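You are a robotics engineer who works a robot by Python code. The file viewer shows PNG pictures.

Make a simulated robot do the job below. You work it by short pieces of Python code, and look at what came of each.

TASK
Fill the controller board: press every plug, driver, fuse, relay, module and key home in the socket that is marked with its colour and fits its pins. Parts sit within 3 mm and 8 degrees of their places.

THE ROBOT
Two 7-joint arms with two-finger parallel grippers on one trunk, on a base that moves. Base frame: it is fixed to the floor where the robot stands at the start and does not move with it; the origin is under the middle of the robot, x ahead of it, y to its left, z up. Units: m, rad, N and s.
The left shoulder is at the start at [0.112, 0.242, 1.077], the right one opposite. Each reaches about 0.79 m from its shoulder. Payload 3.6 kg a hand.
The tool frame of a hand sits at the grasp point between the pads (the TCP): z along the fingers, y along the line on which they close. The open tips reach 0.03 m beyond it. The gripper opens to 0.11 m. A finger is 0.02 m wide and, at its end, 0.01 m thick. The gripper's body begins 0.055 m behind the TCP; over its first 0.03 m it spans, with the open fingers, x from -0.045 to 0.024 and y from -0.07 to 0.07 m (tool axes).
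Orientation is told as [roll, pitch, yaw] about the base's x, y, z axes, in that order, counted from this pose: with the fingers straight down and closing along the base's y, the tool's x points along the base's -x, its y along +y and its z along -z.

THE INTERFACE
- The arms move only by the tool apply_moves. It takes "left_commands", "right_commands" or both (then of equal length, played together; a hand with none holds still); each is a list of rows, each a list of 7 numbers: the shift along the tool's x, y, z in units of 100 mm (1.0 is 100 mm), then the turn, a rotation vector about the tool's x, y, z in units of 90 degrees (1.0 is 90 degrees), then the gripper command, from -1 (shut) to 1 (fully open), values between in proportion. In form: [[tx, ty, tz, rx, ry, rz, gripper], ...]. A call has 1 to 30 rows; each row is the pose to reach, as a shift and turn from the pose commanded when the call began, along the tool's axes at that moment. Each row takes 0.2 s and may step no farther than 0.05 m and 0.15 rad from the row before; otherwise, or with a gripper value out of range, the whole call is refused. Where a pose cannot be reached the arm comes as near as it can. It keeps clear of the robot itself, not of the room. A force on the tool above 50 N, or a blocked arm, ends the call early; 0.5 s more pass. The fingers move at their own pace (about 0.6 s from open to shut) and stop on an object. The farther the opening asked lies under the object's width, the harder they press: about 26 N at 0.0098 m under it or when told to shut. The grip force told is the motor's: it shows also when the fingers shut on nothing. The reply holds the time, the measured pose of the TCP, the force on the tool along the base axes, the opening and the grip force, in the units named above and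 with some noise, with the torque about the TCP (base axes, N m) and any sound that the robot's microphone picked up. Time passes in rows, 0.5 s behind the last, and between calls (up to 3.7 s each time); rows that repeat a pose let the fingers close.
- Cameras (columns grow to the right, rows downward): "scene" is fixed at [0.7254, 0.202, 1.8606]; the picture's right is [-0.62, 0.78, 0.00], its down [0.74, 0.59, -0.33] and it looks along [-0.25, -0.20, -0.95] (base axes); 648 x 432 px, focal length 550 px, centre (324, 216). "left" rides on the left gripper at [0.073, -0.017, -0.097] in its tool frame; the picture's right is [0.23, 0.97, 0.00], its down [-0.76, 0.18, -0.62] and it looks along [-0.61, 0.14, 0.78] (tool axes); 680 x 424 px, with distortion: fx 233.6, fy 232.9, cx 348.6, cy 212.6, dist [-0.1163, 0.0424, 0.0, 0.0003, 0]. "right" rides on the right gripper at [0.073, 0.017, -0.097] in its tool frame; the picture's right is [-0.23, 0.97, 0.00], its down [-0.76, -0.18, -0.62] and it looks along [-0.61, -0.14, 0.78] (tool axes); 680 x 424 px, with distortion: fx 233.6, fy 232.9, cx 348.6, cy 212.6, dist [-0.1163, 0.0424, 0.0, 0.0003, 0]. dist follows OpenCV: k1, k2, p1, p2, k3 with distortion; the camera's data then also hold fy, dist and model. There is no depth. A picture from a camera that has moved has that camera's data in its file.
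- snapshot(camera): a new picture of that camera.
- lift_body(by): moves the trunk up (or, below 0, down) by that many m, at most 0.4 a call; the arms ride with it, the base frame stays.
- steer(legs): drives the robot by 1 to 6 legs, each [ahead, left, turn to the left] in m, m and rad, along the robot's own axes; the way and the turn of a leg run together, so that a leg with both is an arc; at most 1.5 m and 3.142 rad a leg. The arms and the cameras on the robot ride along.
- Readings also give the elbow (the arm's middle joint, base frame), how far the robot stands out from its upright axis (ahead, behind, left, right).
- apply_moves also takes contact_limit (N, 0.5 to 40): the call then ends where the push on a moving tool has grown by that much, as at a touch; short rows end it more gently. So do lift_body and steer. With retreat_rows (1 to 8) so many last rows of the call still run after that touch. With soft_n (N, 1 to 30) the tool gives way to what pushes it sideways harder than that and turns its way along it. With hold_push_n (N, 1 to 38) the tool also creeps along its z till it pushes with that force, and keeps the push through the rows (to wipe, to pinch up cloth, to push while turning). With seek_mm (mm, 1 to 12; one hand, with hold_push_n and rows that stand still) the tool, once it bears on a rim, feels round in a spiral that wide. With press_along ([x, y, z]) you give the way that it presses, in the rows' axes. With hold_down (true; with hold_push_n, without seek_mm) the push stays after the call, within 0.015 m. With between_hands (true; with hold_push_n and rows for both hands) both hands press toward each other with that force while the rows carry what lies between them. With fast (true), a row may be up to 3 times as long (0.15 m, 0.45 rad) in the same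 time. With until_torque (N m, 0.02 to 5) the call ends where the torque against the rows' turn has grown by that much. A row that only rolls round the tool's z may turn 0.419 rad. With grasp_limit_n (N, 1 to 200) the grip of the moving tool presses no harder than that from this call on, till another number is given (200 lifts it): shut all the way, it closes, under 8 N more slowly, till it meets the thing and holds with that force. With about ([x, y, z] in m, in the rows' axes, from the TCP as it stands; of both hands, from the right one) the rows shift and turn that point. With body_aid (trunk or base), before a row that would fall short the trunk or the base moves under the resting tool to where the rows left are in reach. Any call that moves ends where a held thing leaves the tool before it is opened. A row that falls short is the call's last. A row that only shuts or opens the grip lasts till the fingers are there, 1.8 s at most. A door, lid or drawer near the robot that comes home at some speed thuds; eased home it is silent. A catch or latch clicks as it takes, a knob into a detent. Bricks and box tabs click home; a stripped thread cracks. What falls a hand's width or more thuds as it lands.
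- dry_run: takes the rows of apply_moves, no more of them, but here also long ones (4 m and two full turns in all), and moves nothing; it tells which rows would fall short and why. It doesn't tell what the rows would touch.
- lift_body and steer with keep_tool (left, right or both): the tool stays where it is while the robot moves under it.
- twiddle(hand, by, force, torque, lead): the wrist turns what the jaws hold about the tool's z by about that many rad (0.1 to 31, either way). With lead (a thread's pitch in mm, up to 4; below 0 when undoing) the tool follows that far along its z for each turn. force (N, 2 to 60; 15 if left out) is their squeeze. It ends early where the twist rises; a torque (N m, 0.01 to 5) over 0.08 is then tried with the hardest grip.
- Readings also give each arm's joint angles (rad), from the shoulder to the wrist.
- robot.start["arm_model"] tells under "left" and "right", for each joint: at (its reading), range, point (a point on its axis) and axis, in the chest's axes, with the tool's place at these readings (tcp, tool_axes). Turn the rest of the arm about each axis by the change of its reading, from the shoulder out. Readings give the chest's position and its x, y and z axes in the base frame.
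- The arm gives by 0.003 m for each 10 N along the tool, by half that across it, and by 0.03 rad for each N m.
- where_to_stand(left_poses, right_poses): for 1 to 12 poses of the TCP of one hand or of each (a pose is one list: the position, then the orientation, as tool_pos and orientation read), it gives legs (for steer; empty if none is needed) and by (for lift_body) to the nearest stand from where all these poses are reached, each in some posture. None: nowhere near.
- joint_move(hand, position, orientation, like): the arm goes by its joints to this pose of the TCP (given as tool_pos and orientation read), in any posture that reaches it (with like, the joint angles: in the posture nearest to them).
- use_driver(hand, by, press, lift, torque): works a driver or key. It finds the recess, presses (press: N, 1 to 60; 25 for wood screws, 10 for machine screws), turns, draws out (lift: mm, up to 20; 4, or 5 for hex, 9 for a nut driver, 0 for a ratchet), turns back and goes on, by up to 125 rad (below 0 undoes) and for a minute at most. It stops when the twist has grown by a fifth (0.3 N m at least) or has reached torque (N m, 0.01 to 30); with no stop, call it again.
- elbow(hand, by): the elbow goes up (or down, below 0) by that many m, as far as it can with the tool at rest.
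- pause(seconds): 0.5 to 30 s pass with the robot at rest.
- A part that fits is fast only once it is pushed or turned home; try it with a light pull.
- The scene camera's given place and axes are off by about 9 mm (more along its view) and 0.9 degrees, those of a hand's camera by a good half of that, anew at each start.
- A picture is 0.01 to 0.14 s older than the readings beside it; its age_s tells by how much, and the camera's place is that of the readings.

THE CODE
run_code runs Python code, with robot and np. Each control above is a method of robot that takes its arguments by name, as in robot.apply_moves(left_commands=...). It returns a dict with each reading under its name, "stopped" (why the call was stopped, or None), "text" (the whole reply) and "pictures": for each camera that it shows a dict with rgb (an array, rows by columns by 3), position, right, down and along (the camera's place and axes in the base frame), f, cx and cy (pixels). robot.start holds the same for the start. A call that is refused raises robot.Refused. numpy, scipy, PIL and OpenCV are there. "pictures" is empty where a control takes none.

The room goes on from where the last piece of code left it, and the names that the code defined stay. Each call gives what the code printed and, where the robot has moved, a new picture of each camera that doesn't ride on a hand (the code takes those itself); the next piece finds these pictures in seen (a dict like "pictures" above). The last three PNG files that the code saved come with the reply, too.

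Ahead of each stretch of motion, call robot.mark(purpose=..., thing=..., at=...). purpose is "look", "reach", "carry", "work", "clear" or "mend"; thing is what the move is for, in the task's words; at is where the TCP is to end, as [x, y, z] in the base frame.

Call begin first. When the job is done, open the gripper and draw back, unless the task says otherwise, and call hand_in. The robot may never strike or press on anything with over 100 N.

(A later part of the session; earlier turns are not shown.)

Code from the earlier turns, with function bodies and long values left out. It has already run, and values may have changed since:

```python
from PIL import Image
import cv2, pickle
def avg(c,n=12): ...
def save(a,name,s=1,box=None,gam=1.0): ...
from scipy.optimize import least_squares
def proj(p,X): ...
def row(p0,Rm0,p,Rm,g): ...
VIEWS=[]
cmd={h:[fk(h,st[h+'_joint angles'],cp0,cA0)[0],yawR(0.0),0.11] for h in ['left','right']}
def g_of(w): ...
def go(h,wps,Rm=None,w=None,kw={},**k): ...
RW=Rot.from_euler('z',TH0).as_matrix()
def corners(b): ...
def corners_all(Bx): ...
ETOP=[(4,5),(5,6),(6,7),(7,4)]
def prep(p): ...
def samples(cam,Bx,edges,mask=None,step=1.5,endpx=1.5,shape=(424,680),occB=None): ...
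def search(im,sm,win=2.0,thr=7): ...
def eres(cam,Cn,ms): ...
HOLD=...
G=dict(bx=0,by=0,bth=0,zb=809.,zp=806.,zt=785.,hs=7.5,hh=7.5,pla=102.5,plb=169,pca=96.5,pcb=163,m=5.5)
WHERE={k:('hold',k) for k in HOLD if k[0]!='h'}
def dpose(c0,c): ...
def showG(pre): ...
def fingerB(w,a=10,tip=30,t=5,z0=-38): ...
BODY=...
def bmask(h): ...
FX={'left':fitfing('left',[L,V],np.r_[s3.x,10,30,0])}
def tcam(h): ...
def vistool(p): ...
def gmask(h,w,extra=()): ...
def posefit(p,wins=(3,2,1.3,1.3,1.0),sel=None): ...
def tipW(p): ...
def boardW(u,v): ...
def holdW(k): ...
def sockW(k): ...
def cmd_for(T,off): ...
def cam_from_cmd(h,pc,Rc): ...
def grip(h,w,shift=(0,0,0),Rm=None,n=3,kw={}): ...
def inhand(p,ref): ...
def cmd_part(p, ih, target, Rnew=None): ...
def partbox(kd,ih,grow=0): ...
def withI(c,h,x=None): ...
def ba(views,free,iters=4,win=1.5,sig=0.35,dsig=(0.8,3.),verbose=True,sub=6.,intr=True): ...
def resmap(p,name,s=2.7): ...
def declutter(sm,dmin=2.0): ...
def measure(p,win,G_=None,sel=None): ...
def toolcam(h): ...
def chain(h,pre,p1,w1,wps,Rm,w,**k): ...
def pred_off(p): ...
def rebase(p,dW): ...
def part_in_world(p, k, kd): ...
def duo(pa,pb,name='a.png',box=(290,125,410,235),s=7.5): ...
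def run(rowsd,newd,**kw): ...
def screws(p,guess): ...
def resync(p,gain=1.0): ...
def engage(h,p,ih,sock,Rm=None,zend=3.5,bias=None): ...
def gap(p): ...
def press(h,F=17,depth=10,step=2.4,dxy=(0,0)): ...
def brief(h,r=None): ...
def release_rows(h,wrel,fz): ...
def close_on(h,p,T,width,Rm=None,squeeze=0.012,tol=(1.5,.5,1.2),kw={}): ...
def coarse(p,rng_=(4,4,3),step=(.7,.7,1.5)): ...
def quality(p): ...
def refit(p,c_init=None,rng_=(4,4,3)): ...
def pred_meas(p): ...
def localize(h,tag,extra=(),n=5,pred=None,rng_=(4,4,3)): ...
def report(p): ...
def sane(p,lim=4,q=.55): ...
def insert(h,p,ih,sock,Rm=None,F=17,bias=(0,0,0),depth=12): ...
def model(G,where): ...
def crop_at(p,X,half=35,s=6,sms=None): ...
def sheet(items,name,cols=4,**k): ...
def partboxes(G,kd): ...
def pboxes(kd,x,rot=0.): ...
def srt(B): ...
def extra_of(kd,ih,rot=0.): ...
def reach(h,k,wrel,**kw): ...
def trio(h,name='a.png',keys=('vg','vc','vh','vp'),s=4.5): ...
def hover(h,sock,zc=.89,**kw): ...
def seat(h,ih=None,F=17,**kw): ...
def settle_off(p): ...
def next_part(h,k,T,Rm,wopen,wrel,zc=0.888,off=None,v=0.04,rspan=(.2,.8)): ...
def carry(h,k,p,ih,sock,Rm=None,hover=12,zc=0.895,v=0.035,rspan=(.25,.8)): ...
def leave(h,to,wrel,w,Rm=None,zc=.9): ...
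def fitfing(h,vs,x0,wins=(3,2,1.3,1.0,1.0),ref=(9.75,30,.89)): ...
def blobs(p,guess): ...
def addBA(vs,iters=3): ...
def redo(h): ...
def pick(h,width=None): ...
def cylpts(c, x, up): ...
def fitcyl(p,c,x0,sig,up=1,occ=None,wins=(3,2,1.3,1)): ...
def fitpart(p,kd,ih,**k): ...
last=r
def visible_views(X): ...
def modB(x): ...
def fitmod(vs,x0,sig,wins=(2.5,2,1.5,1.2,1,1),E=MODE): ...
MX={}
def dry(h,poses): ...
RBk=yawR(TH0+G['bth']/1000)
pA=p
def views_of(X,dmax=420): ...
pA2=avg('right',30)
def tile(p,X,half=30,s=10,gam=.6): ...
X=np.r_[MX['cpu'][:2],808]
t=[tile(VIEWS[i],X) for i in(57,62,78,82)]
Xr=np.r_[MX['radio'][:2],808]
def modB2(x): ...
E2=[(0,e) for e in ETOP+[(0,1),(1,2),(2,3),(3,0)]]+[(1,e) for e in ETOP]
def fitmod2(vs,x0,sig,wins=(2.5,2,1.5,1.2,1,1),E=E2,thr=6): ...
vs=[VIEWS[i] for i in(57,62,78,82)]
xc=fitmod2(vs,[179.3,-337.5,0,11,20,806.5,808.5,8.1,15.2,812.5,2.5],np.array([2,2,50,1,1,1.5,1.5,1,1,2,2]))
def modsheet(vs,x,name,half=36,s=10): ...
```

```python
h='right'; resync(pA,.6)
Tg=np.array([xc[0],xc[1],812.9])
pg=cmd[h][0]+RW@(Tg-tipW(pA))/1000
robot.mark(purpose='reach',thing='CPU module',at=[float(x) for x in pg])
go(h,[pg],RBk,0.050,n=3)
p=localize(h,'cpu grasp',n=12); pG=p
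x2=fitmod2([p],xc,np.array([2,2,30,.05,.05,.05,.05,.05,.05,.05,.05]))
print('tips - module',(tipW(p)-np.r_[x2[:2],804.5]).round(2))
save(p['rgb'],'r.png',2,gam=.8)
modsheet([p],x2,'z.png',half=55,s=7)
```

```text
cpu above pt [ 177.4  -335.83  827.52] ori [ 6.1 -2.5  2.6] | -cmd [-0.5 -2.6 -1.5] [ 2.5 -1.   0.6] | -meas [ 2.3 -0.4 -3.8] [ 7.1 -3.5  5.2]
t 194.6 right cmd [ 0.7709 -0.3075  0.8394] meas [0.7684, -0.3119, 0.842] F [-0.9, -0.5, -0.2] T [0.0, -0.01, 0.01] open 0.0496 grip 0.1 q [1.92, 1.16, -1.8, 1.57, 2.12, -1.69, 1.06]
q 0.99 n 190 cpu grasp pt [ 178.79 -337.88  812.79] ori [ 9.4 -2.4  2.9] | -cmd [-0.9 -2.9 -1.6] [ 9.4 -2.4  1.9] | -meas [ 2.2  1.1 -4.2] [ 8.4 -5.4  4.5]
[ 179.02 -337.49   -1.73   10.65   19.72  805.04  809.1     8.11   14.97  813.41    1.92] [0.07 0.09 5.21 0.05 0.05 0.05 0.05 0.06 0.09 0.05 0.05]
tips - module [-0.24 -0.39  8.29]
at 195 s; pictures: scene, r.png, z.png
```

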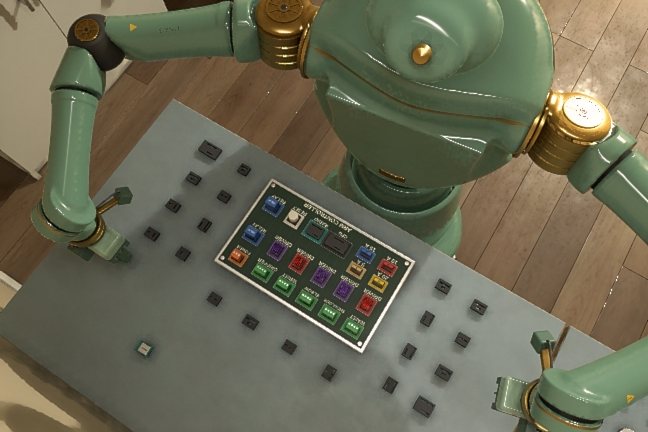

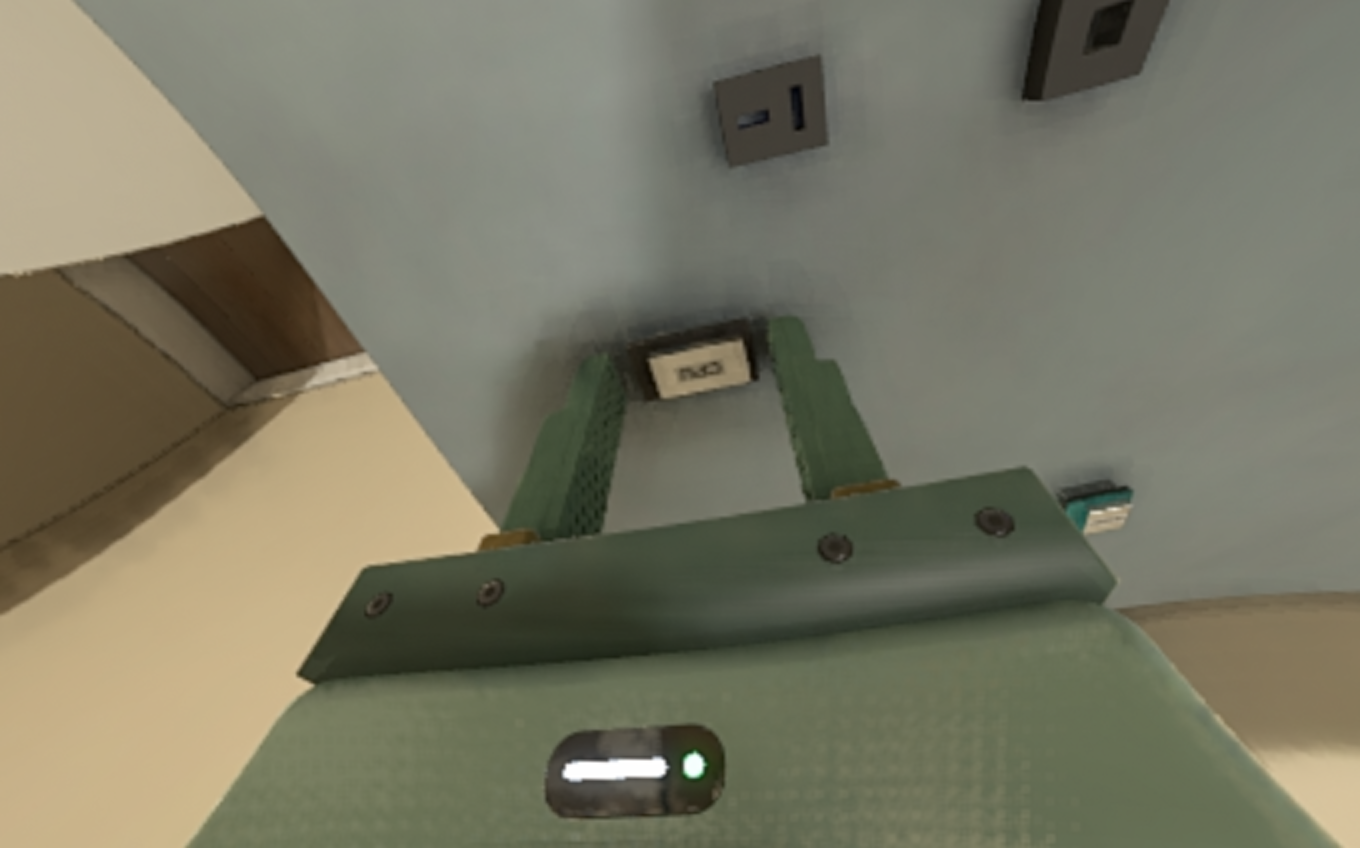

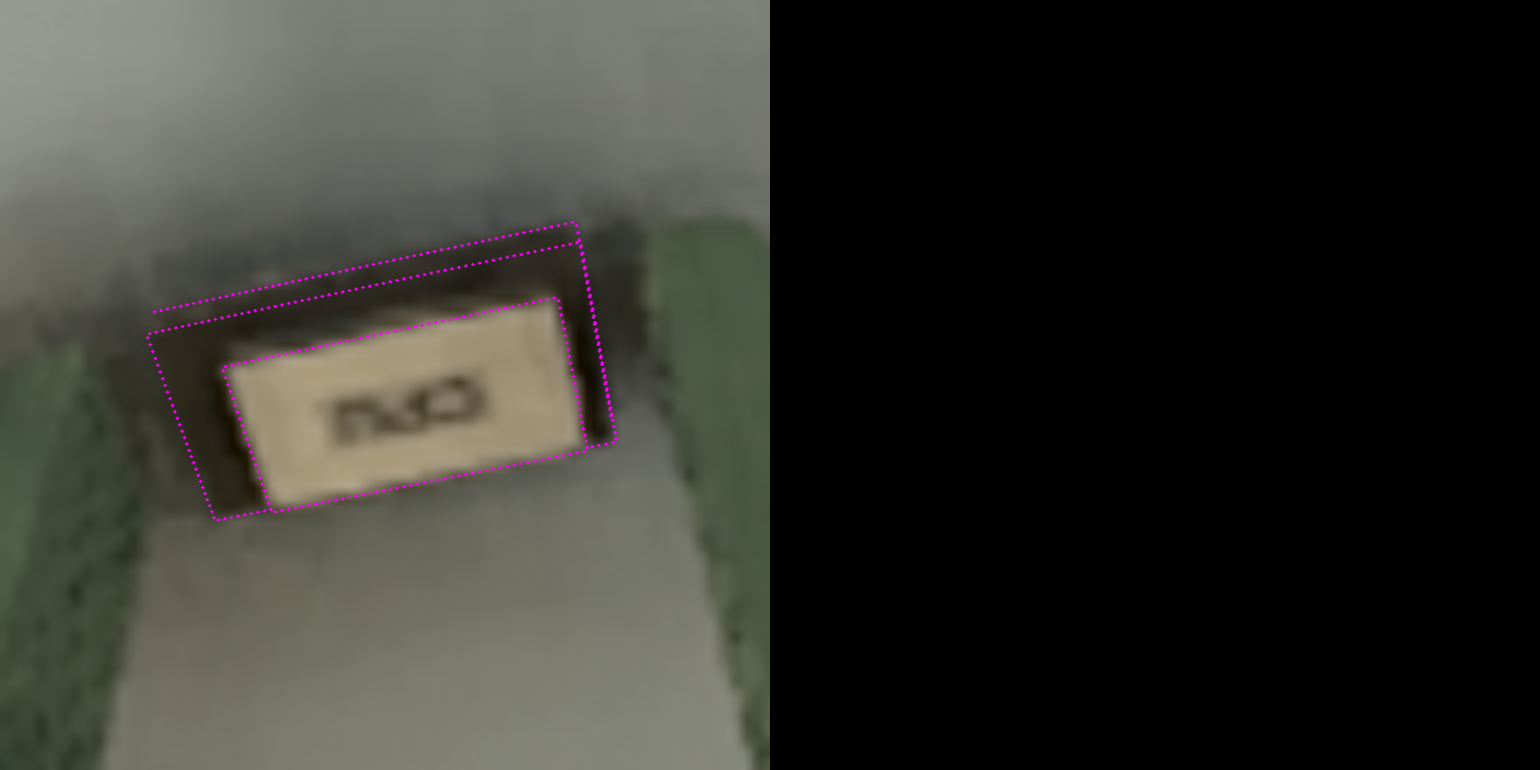

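```python
robot.mark(purpose='reach',thing='CPU module',at=[float(x) for x in cmd[h][0]])
close_on(h,pG,np.r_[x2[:2],812.8],0.040)
p=localize(h,'cpu closed',n=12); pC=p
def maskmod(p):
    hh=p['hand']; w=p['read'][hh+'_opening']*1000+FX[hh][8]; c=tcam(hh); m=np.zeros((424,680),np.uint8)
    cv2.fillPoly(m,[np.array(BODY[hh],np.int32)],1)
    for sg in(-1,1):
        cv2.fillConvexPoly(m,cv2.convexHull(proj(c,corners(np.array([0,sg*(w/2+4.7),0,10.5,5.,-60,31.5]))).round().astype(np.int32)),1)
    p['mask2']=cv2.dilate(m,np.ones((3,3),np.uint8))>0
maskmod(p)
x3=fitmod2([p],xc,np.array([2,2,30,.05,.05,.05,.05,.05,.05,.05,.05]))
print('module in hand',inhand(p,np.r_[x3[:2],804.5]).round(2))
save(p['rgb'],'r.png',2,gam=.8)
modsheet([p],x3,'z.png',half=55,s=7)
```

```text
shift [0.24 0.39 0.01]
t 195.2 right cmd [ 0.7709 -0.3075  0.8394] meas [0.7687, -0.3117, 0.8424] F [-0.2, -1.2, 2.7] T [0.05, -0.01, -0.02] open 0.0296 grip 4.8 q [1.92, 1.16, -1.8, 1.57, 2.12, -1.69, 1.06]
Traceback (most recent call last):
  File "code84", line 2, in <module>
    close_on(h,pG,np.r_[x2[:2],812.8],0.040)
    ~~~~~~~~^^^^^^^^^^^^^^^^^^^^^^^^^^^^^^^^
  File "code36", line 10, in close_on
    assert abs(r[h+'_opening']-width+.0005)<.0016,'opening is off'
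           ^^^^^^^^^^^^^^^^^^^^^^^^^^^^^^^^^^^^^^
AssertionError: opening is off
at 195 s; pictures: scene
```

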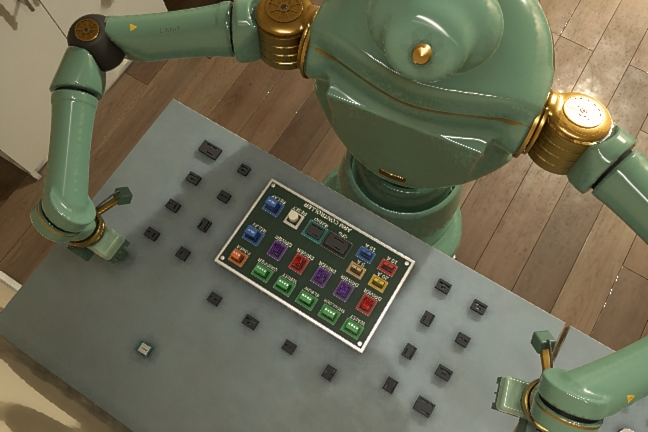

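```python
p=localize(h,'cpu closed',n=16); pC=p
def maskmod(p):
    hh=p['hand']; w=p['read'][hh+'_opening']*1000+FX[hh][8]; c=tcam(hh); m=np.zeros((424,680),np.uint8)
    cv2.fillPoly(m,[np.array(BODY[hh],np.int32)],1)
    for sg in(-1,1):
        cv2.fillConvexPoly(m,cv2.convexHull(proj(c,corners(np.array([0,sg*(w/2+4.7),0,10.5,5.,-60,31.]))).round().astype(np.int32)),1)
    p['mask2']=cv2.dilate(m,np.ones((3,3),np.uint8))>0
maskmod(p)
save(p['rgb'],'r.png',2,gam=.8)
uv=proj(p['c'],np.r_[xc[:2],808]).round().astype(int); print(uv)
save(p['rgb'],'z2.png',10,box=(uv[0]-60,uv[1]-45,uv[0]+60,uv[1]+45),gam=.6)
modsheet([p,pG],x2,'z.png',half=55,s=7)
print(last['text'])
```

```text
q 0.97 n 187 cpu closed pt [ 179.17 -337.71  813.06] ori [ 9.9 -1.1  3.1] | -cmd [-0.5 -2.7 -1.3] [ 9.9 -1.1  2.1] | -meas [ 2.3  1.1 -4.3] [ 8.9 -4.1  4.8]
[347 181]
t: 195.2
left_tool_pos: [0.5469, 0.4204, 0.9396]
left_orientation: [0.004, -0.002, 0.374]
left_contact_force: [0.3, 0.7, -0.5]
left_mean force: [-0.35, -0.25, 0.11]
left_ft_torque: [-0.01, -0.01, 0.02]
left_opening: 0.0286
left_grip_force: 0.1
left_joint angles: [2.04, 1.101, -1.648, 1.85, 2.358, -2.025, 1.539]
left_elbow: [0.2824, 0.531, 1.1035]
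right_tool_pos: [0.7687, -0.3117, 0.8424]
right_orientation: [0.001, 0.003, 0.116]
right_contact_force: [-0.2, -1.2, 2.7]
right_mean force: [-0.49, -0.54, 1.43]
right_ft_torque: [0.05, -0.01, -0.02]
right_opening: 0.0296
right_grip_force: 4.8
right_joint angles: [1.916, 1.162, -1.805, 1.571, 2.119, -1.693, 1.058]
right_elbow: [0.5244, -0.4612, 1.0762]
right joints allow a turn about the tool's z of: [2.094, -4.189]
trunk travel left (down, up): [-0.19, 0.573]
robot x, y, heading: [0.1379, -0.0286, 0.257]
stands out: [0.597, 0.303, 0.574, 0.581]
chest position: [0.2312, -0.0075, 1.0774]
chest axes: [[0.9332, 0.245, -0.263], [-0.254, 0.9672, -0.0001], [0.2544, 0.0669, 0.9648]]
stops so far: 1, the hardest at 66 N
at 195 s; pictures: r.png, z2.png, z.png
```

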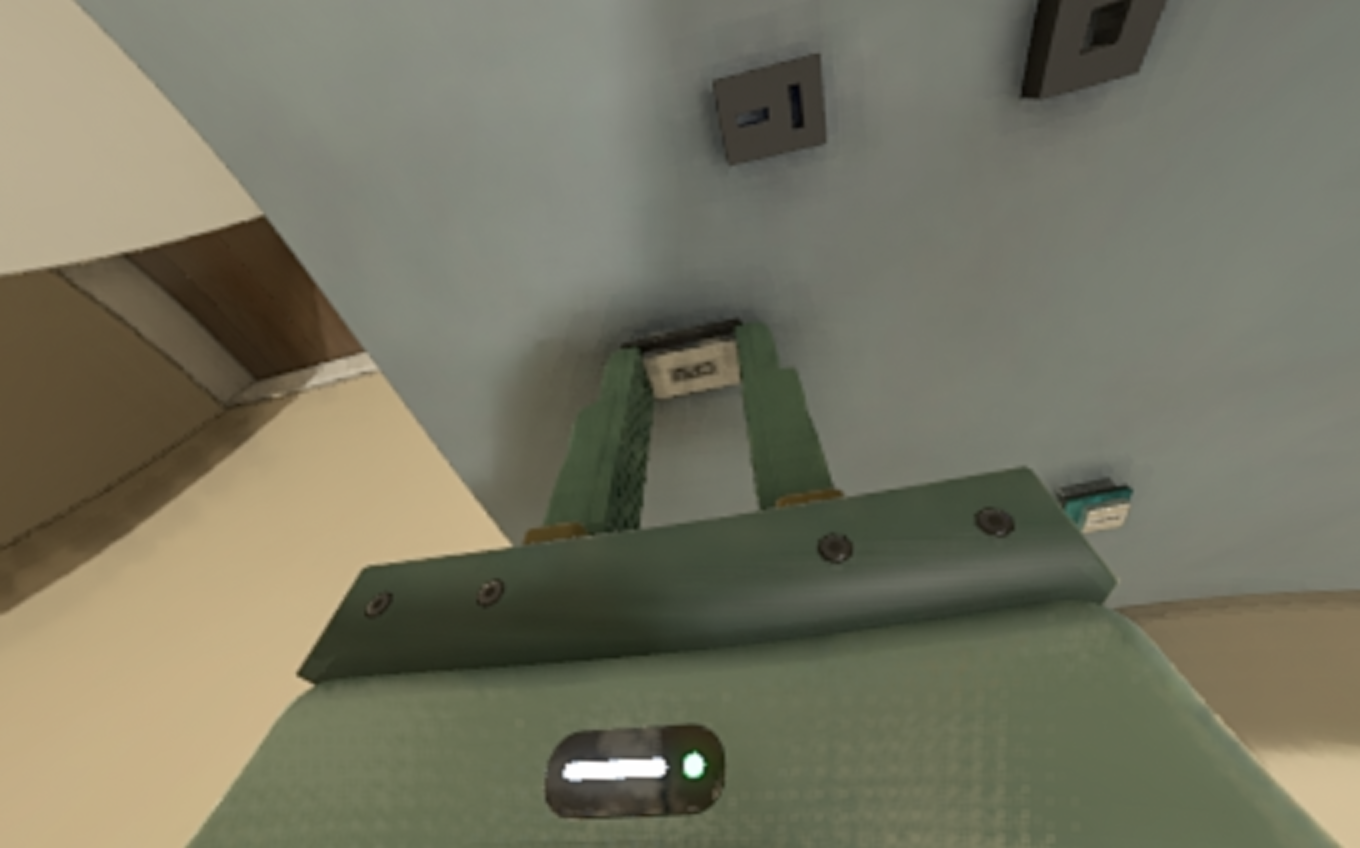

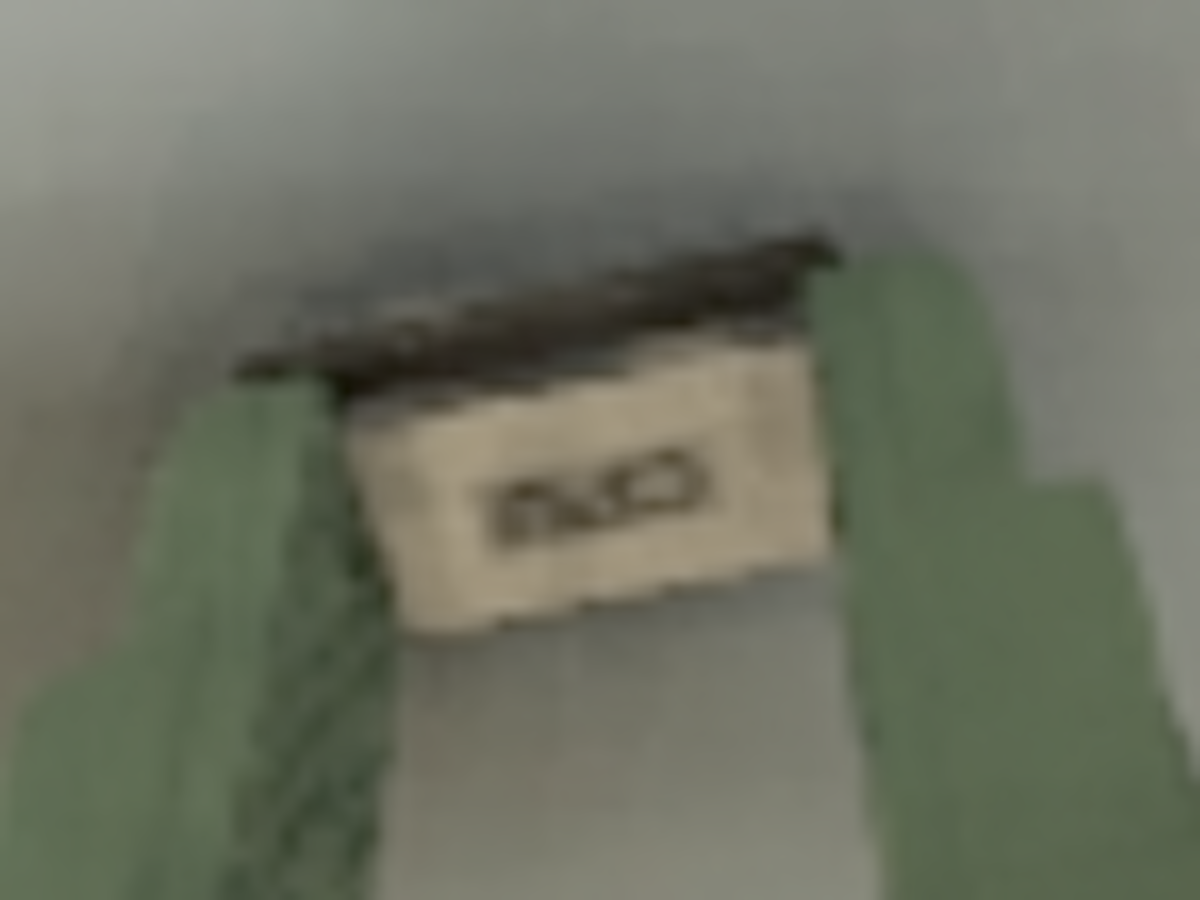

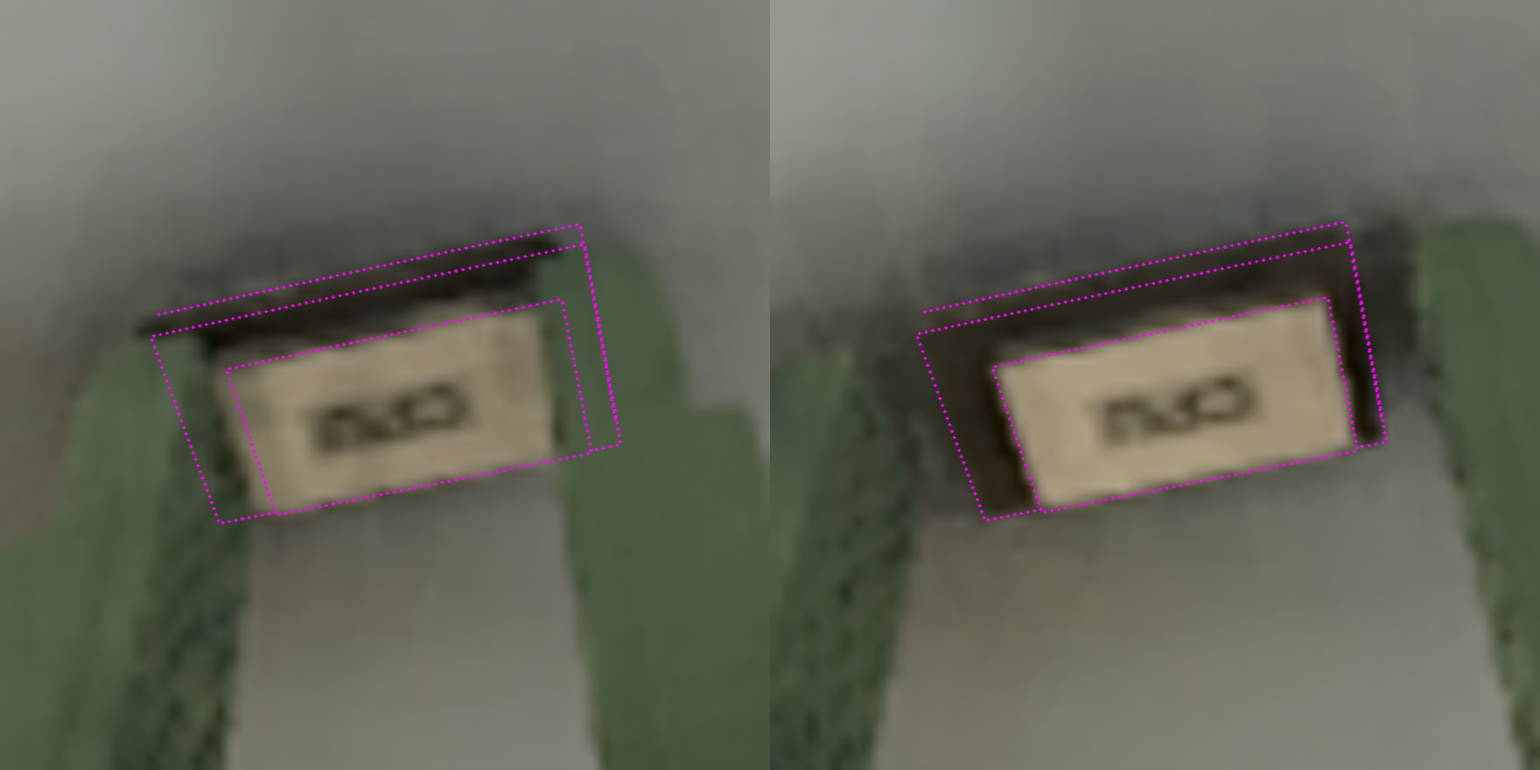

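```python
p0,Rm0,w0=cmd[h]
run({h:[row(p0,Rm0,p0,Rm0,g_of(0.018))]},{h:[p0,Rm0,0.018]})
print([l for l in last['text'].split('\n') if 'mean' in l])
p=localize(h,'cpu closed2',n=16); pC=p; maskmod(p)
xi=xc.copy(); xi[1]-=2.1
x3=fitmod2([p],xi,np.array([2,2,30,.05,.05,.05,.05,.05,.05,.05,.05]))
print('module in hand',inhand(p,np.r_[x3[:2],804.5]).round(2))
save(p['rgb'],'z2.png',10,box=(uv[0]-60,uv[1]-45,uv[0]+60,uv[1]+45),gam=.6)
modsheet([p,pG],x3,'z.png',half=55,s=7)
```

```text
t 196.0 right cmd [ 0.7709 -0.3075  0.8394] meas [0.7689, -0.3117, 0.8425] F [-1.6, -0.8, 1.9] T [0.01, -0.01, 0.01] open 0.029 grip 25.0 q [1.92, 1.16, -1.8, 1.57, 2.12, -1.7, 1.06]
['left_mean force: [0.01, 0.07, 0.15]', 'right_mean force: [-0.19, -0.1, 1.83]']
q 0.99 n 187 cpu closed2 pt [ 179.32 -337.74  812.99] ori [11.4 -1.5  3.1] | -cmd [-0.4 -2.7 -1.4] [11.4 -1.5  2.1] | -meas [ 2.2  1.1 -4.5] [ 8.4 -4.5  4.8]
[ 179.29 -339.58    2.34   10.67   19.73  805.04  809.1     8.1    15.04  813.42    1.92] [0.1  2.   6.87 0.08 0.05 0.05 0.05 0.08 0.05 0.05 0.05]
module in hand [ 0.04 -1.93 33.47]
at 196 s; pictures: scene, z2.png, z.png
```

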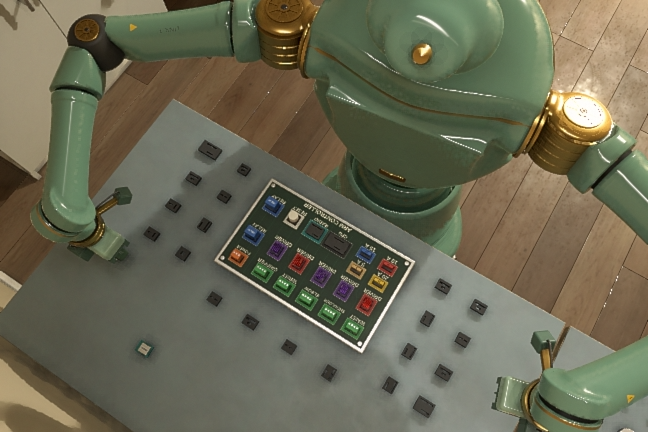

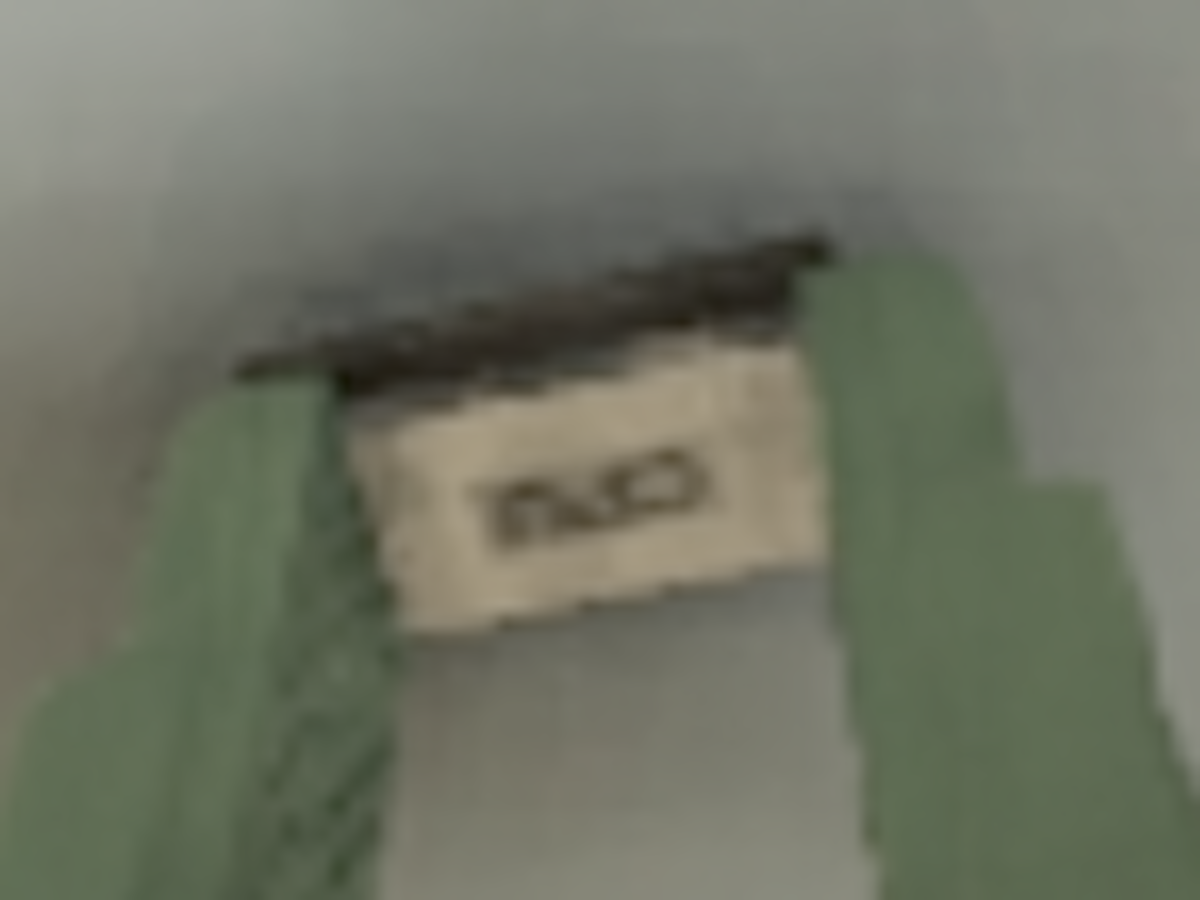

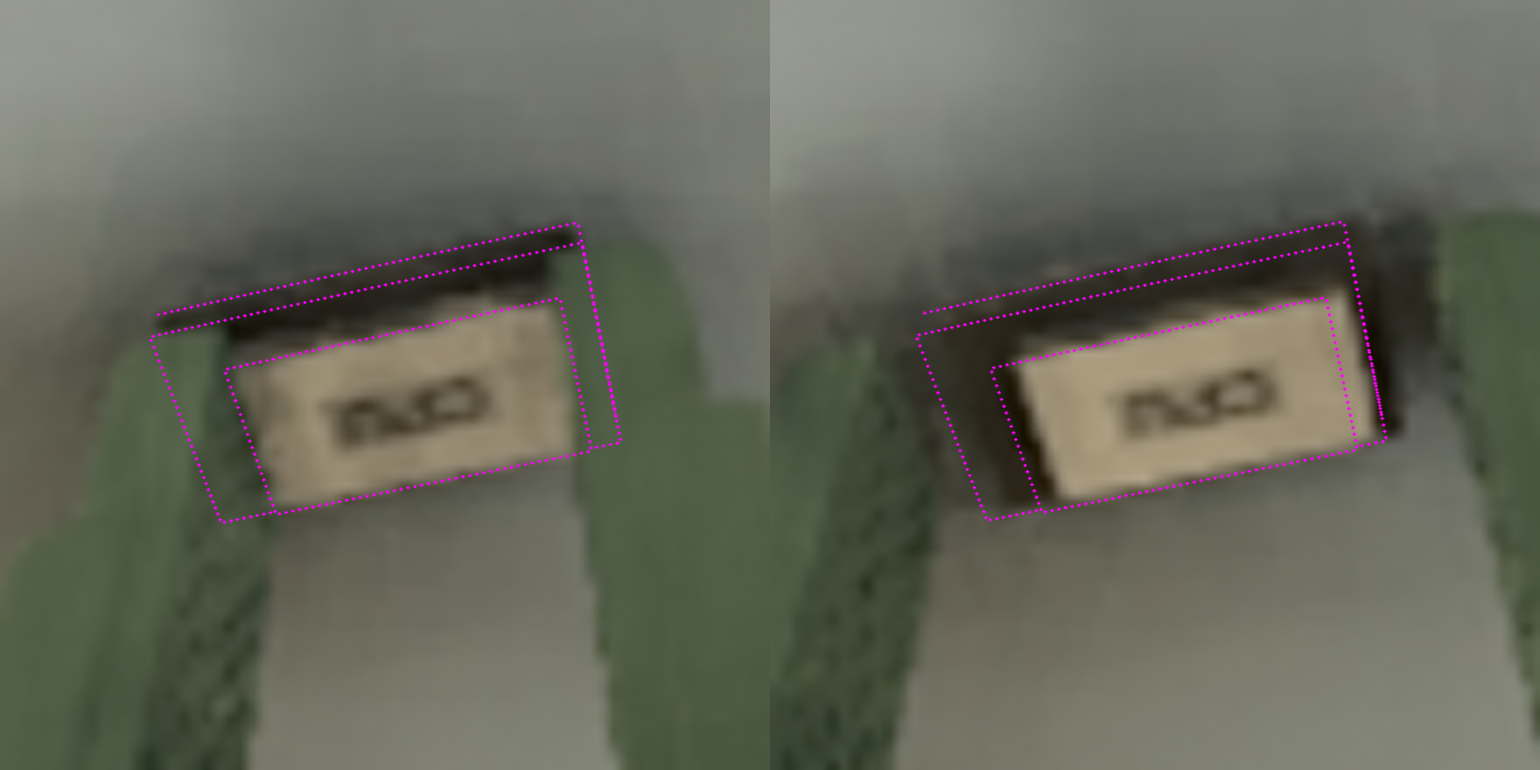

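```python
G.update(pa_cpu=11.,pb_cpu=20.,ph_cpu=9.,pa_radio=11.,pb_radio=14.,ph_radio=9.)
print(HOLD)
w_=dict(WHERE); w_['cpu']=('hand','right')
try: print(len(model(G,w_)[0]), len(model(G,WHERE)[0]))
except Exception as e: print('err',repr(e))
ihc=np.array([0.05,-1.95,33.6])
ph=cmd_part(pC,ihc,sockW('cpu')+[0,0,12],RBk); print(ph)
p0=cmd[h][0]
print(dry(h,[(np.r_[p0[:2],.905],RBk),(np.r_[(p0[:2]+ph[:2])/2,.905],RBk),(np.r_[ph[:2],.905],RBk),(ph,RBk),(ph-[0,0,.022],RBk)]))
```

```text
{'g1': ('plug', -92, 240), 'g2': ('plug', -92, 317), 'g3': ('plug', 52, 317), 'g4': ('plug', 164, -43), 'g5': ('plug', -20, -313), 'or': ('pow', -92, -234), 'p1': ('drv', -20.5, 244), 'r1': ('drv', 51.5, 244), 'r2': ('drv', 123.5, 244), 'p2': ('drv', 164, 135), 'p3': ('drv', 51.5, -233), 'b1': ('rel', 51.5, -314), 'b2': ('rel', 123, -314), 'fb': ('fuse', -20.5, 319), 'fy': ('fuse', 164, 46), 'ft': ('fuse', 164, -128), 'fr': ('fuse', -20.5, -235), 'key': ('key', 123, -234), 'hcpu': ('cpu', -92, -323), 'hradio': ('radio', 123.5, 314.5)}
85 85
[0.495  0.0264 0.8716]
every row is in reach
at 196 s; pictures: scene
```

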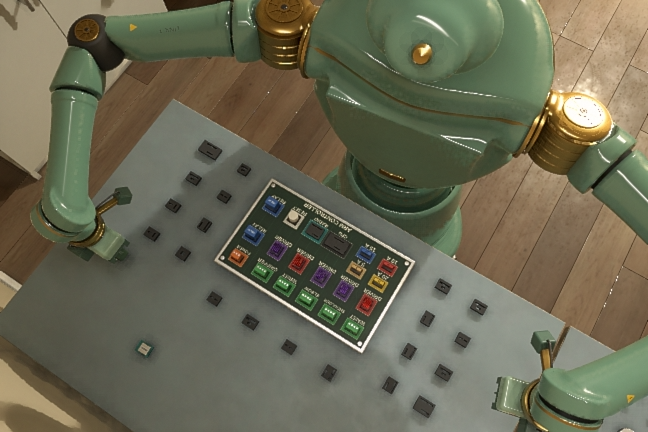

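```python
carry(h,'cpu',pC,ihc,'cpu',Rm=RBk,hover=13,zc=0.905)
ex=[np.array([ihc[0],ihc[1],0,11,20,ihc[2]-9,ihc[2]]),np.array([ihc[0],ihc[1],0,9.5,16,ihc[2],ihc[2]+7.5])]
p=localize(h,'cpu hover',ex,n=14); pH=p; sane(p); maskmod(p)
P_,Rt=vistool(p); X=P_+Rt@ihc; print('part - socket',(X-sockW('cpu')).round(2))
xi=xc.copy(); xi[:2]=X[:2]; xi[[5,6,9]]+=X[2]-804.5
x4=fitmod2([p],xi,np.array([2,.1,30,.05,.05,.05,.05,.05,.05,.05,.05]))
print('module in hand',inhand(p,np.r_[x4[:2],X[2]]).round(2))
save(p['rgb'],'r.png',2,gam=.8)
uv=proj(p['c'],X).round().astype(int)
save(p['rgb'],'z2.png',10,box=(uv[0]-60,uv[1]-50,uv[0]+60,uv[1]+40),gam=.6)
```

```text
t 200.7 right cmd [0.497  0.024  0.8726] meas [0.4959, 0.022, 0.8733] F [1.2, -1.0, -0.3] T [-0.01, -0.02, -0.01] open 0.029 grip 24.5 q [2.1, 0.32, -1.85, 2.23, 2.1, -1.5, 2.44]
q 0.82 n 2808 cpu hover pt [-53.41  25.89 846.98] ori [-3.9  1.7 -1.6] | -cmd [ 0.  -0.6 -0.6] [-3.9  1.7 -2.6] | -meas [ 1.5  1.4 -1.3] [-2.9 -3.3  1.1]
part - socket [ 2.03 -0.5  13.83]
[-53.2   23.9    1.08  10.65  19.73 838.93 842.99   8.12  15.04 847.3    1.92] [0.09 0.1  9.73 0.06 0.05 0.05 0.05 0.06 0.05 0.05 0.05]
module in hand [-0.23 -1.95 33.6 ]
at 201 s; pictures: scene, r.png, z2.png
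```

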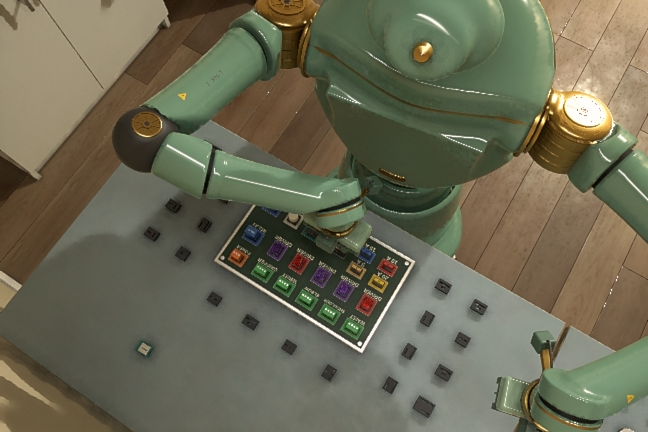

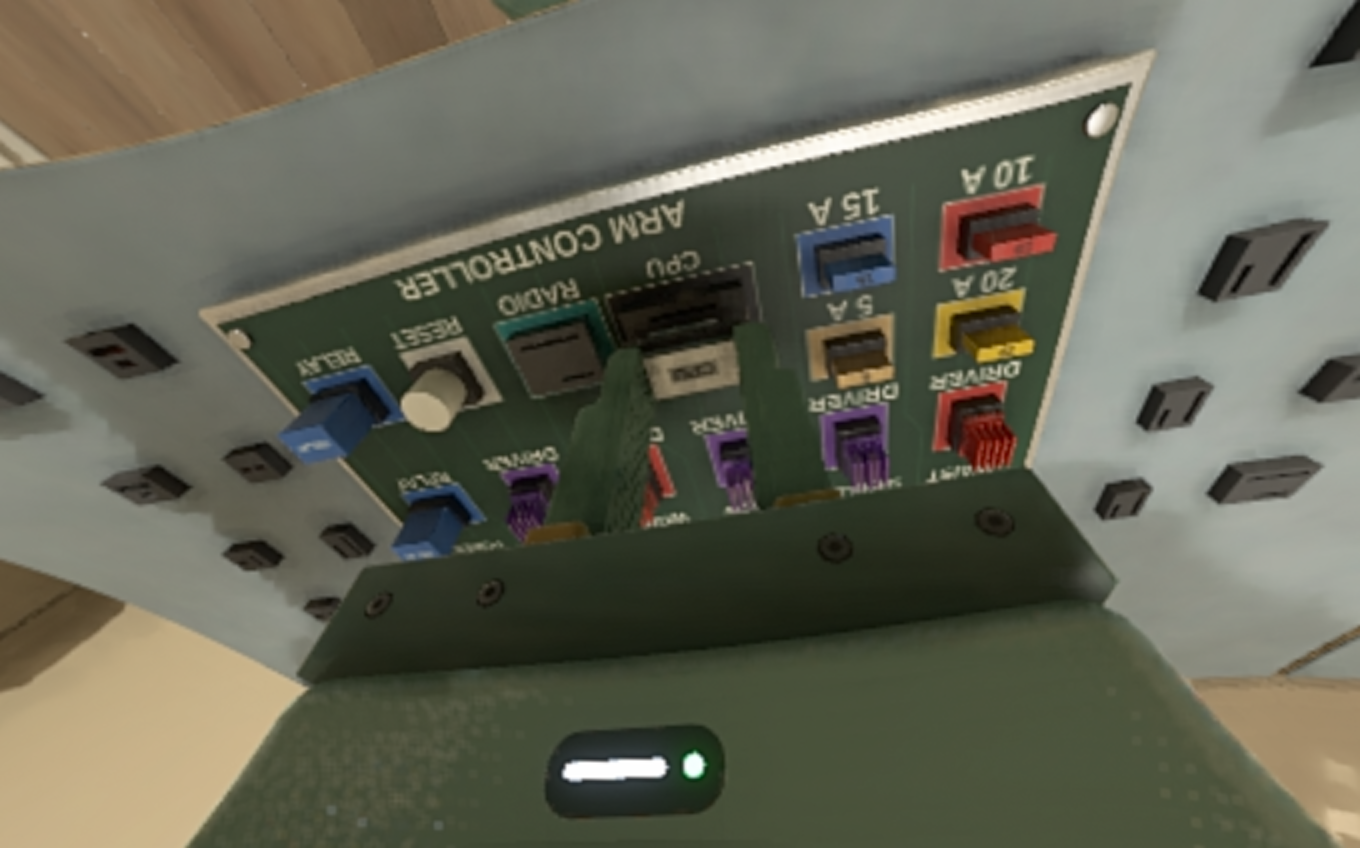

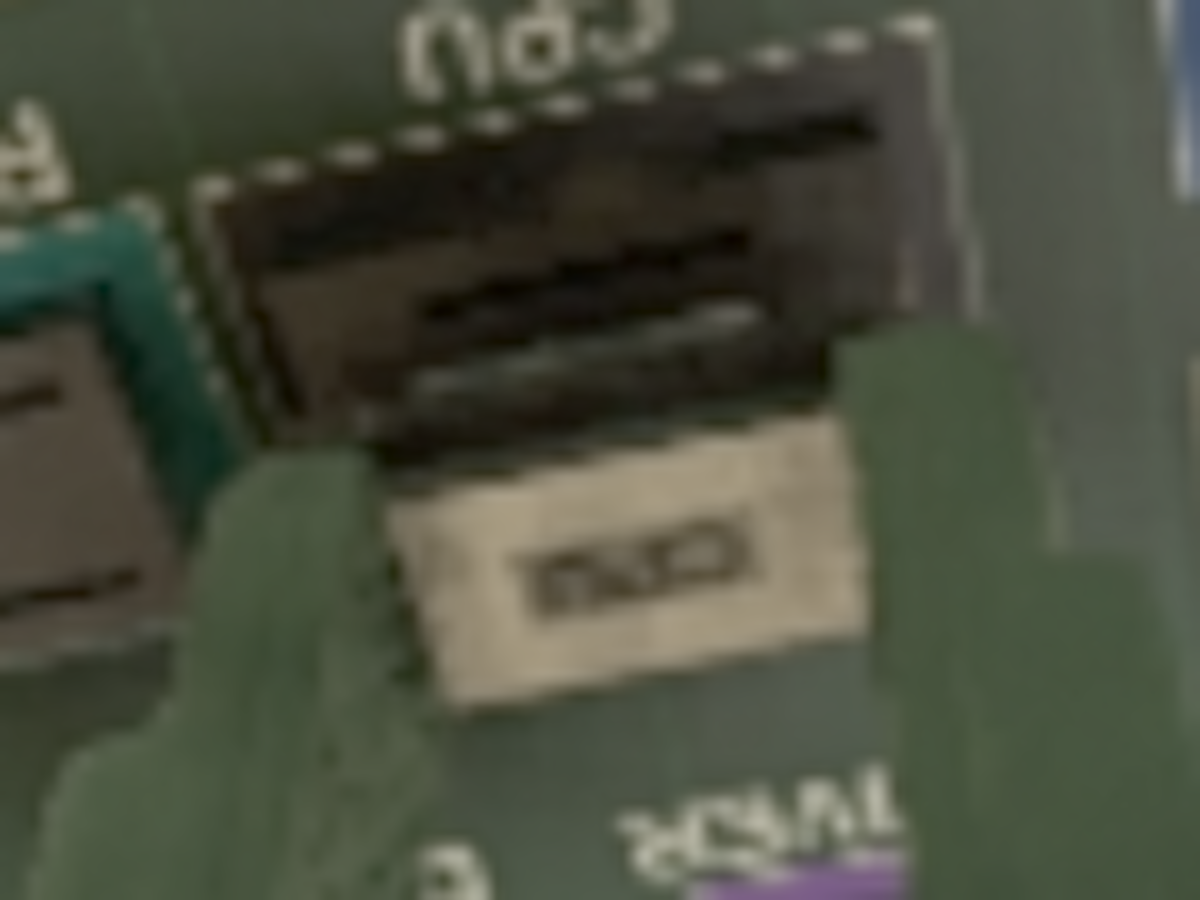

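```python
def rect(p,C,ha,hb,s=20):
    # top view of the plane z=C[2]; rows: u (down), cols: v
    us=np.arange(-ha*s,ha*s+1)/s; vs_=np.arange(-hb*s,hb*s+1)/s
    U,V=np.meshgrid(us,vs_,indexing='ij'); X=np.stack([C[0]+U,C[1]+V,np.full_like(U,C[2])],-1)
    uv=proj(p['c'],X).astype(np.float32); return cv2.remap(np.asarray(p['rgb'],np.float32),uv[...,0],uv[...,1],cv2.INTER_CUBIC)
def grid(a,ha,hb,s=20,gam=.55,gain=1.6):
    a=(255*(np.clip(a*gain,0,255)/255)**gam).astype(np.uint8).copy()
    for v in range(-int(hb),int(hb)+1):
        L=14 if v%5==0 else 6; cv2.line(a,(int((v+hb)*s),0),(int((v+hb)*s),L),(255,0,255),1)
        if v%5==0: cv2.putText(a,str(v),(int((v+hb)*s)-8,28),0,.45,(255,255,0),1)
    for u in range(-int(ha),int(ha)+1):
        L=14 if u%5==0 else 6; cv2.line(a,(0,int((u+ha)*s)),(L,int((u+ha)*s)),(255,0,255),1)
        if u%5==0: cv2.putText(a,str(u),(16,int((u+ha)*s)+4),0,.45,(255,255,0),1)
    return a
pH['rgb']=avg('right',30)['rgb']
A=rect(pH,sockW('cpu'),14,26); B=rect(pH,X-[0,0,7.3],14,26); C_=rect(VIEWS[81],sockW('cpu'),14,26); print(VIEWS[81]['tag'])
Image.fromarray(np.vstack([grid(A,14,26),grid(B,14,26),grid(C_,14,26)])).save('z.png')
```

```text
ft pressed
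at 201 s; pictures: z.png
```

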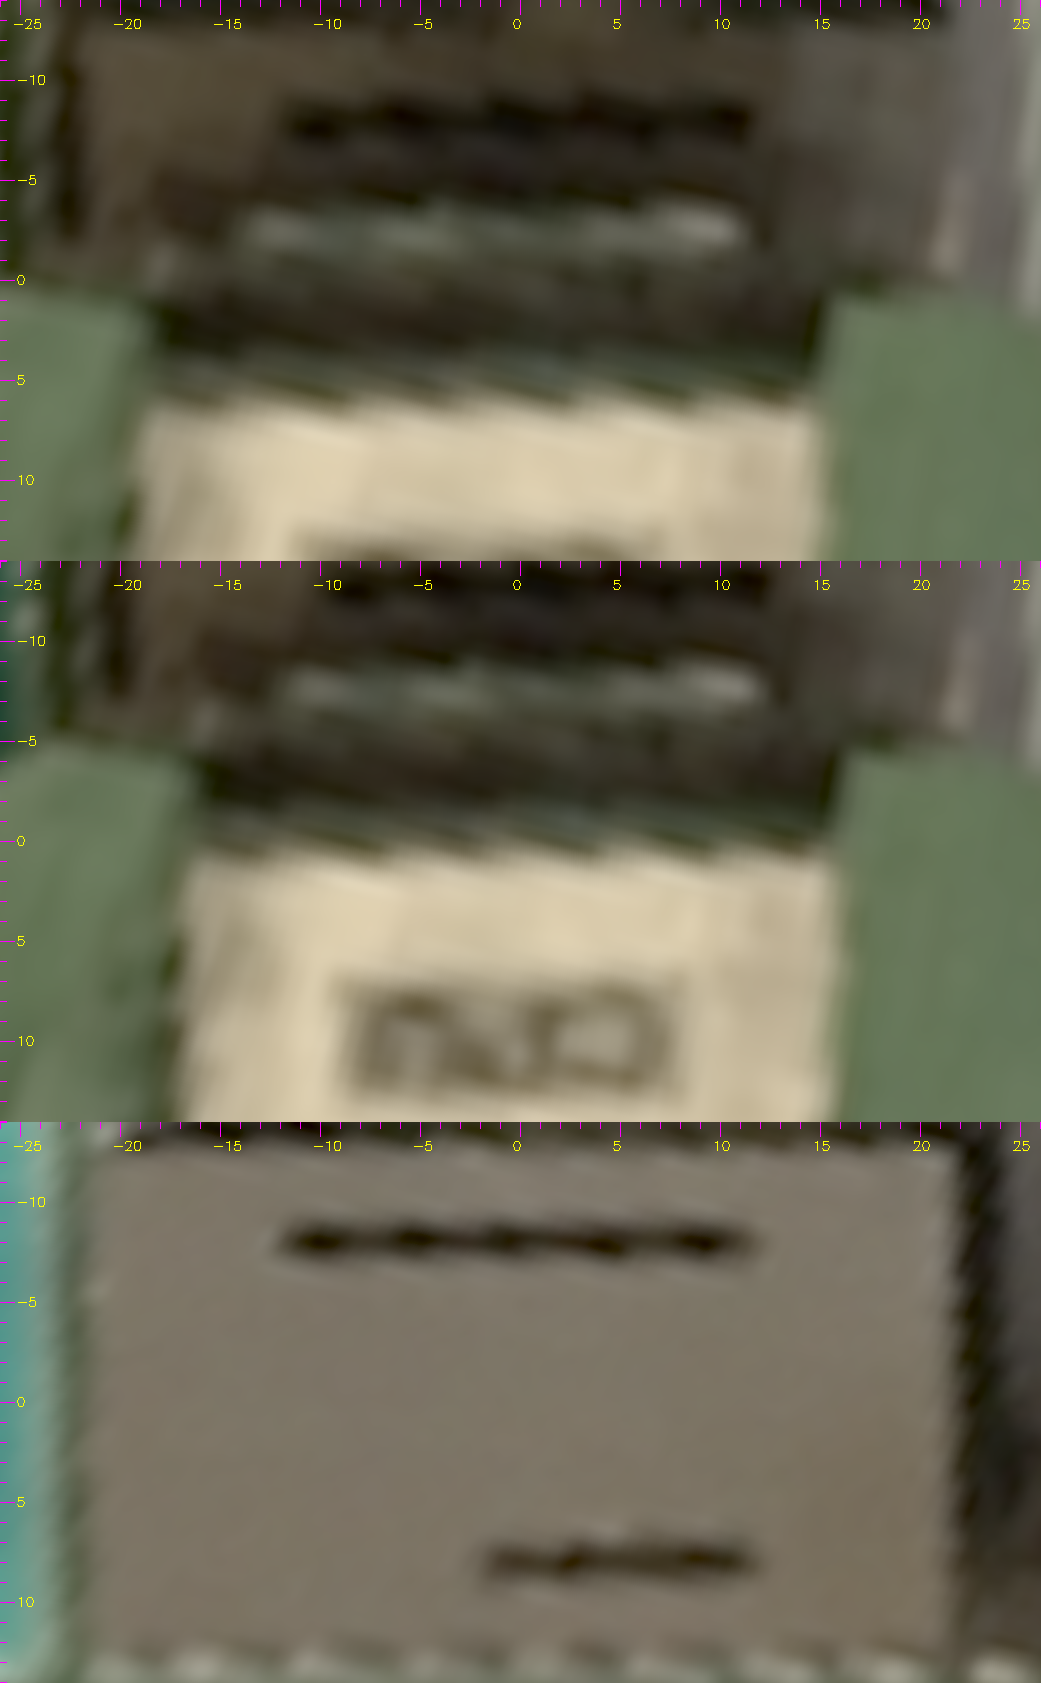

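```python
pH.pop('im',None); refit(pH); resync(pH,.6)
ihc=np.array([-0.05,-1.8,33.6])
ok=insert(h,pH,ihc,'cpu',RBk,F=17)
p=localize(h,'cpu pressed',ex,n=14); pP=p; d=gap(p); print('snap',ok); maskmod(p)
P_,Rt=vistool(p); X=P_+Rt@ihc
xi=xc.copy(); xi[:2]=X[:2]; xi[[5,6,9]]+=X[2]-804.5
x5=fitmod2([p],xi,np.array([2,.1,30,.05,.05,.05,.05,.05,.05,.05,.05]))
print('module in hand',inhand(p,np.r_[x5[:2],X[2]]).round(2))
uv=proj(p['c'],X).round().astype(int)
save(p['rgb'],'z2.png',10,box=(uv[0]-60,uv[1]-50,uv[0]+60,uv[1]+40),gam=.6)
```

```text
q 0.82 n 2801 cpu hover pt [-53.41  25.89 846.98] ori [-3.9  1.7 -1.5] | -cmd [ 0.  -0.6 -0.6] [-3.9  1.7 -2.6] | -meas [ 1.5  1.4 -1.3] [-2.9 -3.3  1.1]
cpu hover pt [-53.41  25.89 846.98] ori [-3.9  1.7 -1.5] | -cmd [ 0.1 -0.5 -0.6] [-1.5  0.7 -1. ] | -meas [ 1.5  1.4 -1.3] [-2.9 -3.3  1.1]
t 203.5 right cmd [0.4948 0.0241 0.8448] meas [0.4928, 0.0208, 0.8627] F [-1.6, -0.6, 1.7] T [0.0, 0.01, -0.01] open 0.029 grip 25.2 q [2.08, 0.31, -1.87, 2.24, 2.06, -1.48, 2.45]
    ['heard: snap', 'stopped in row 11 (right hand): the force on the tool changed by as much as was asked; the commanded pose now ']
q 0.82 n 2624 cpu pressed pt [-57.06  26.34 836.03] ori [ 0.5  1.1 -1.5] | -cmd [-1.4 -0.4  2.3] [ 0.5  1.1 -2.6] | -meas [ 1.   2.6 -1.7] [-1.5 -2.8  0.1]
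   part - socket [-1.51  0.13  2.87]
snap True
[-57.01  24.54   1.69  10.64  19.73 827.98 832.03   7.93  15.04 836.33   1.92] [0.08 0.1  9.27 0.05 0.05 0.05 0.05 0.08 0.05 0.05 0.05]
module in hand [-0.06 -1.8  33.6 ]
at 203 s; pictures: scene, z2.png
```

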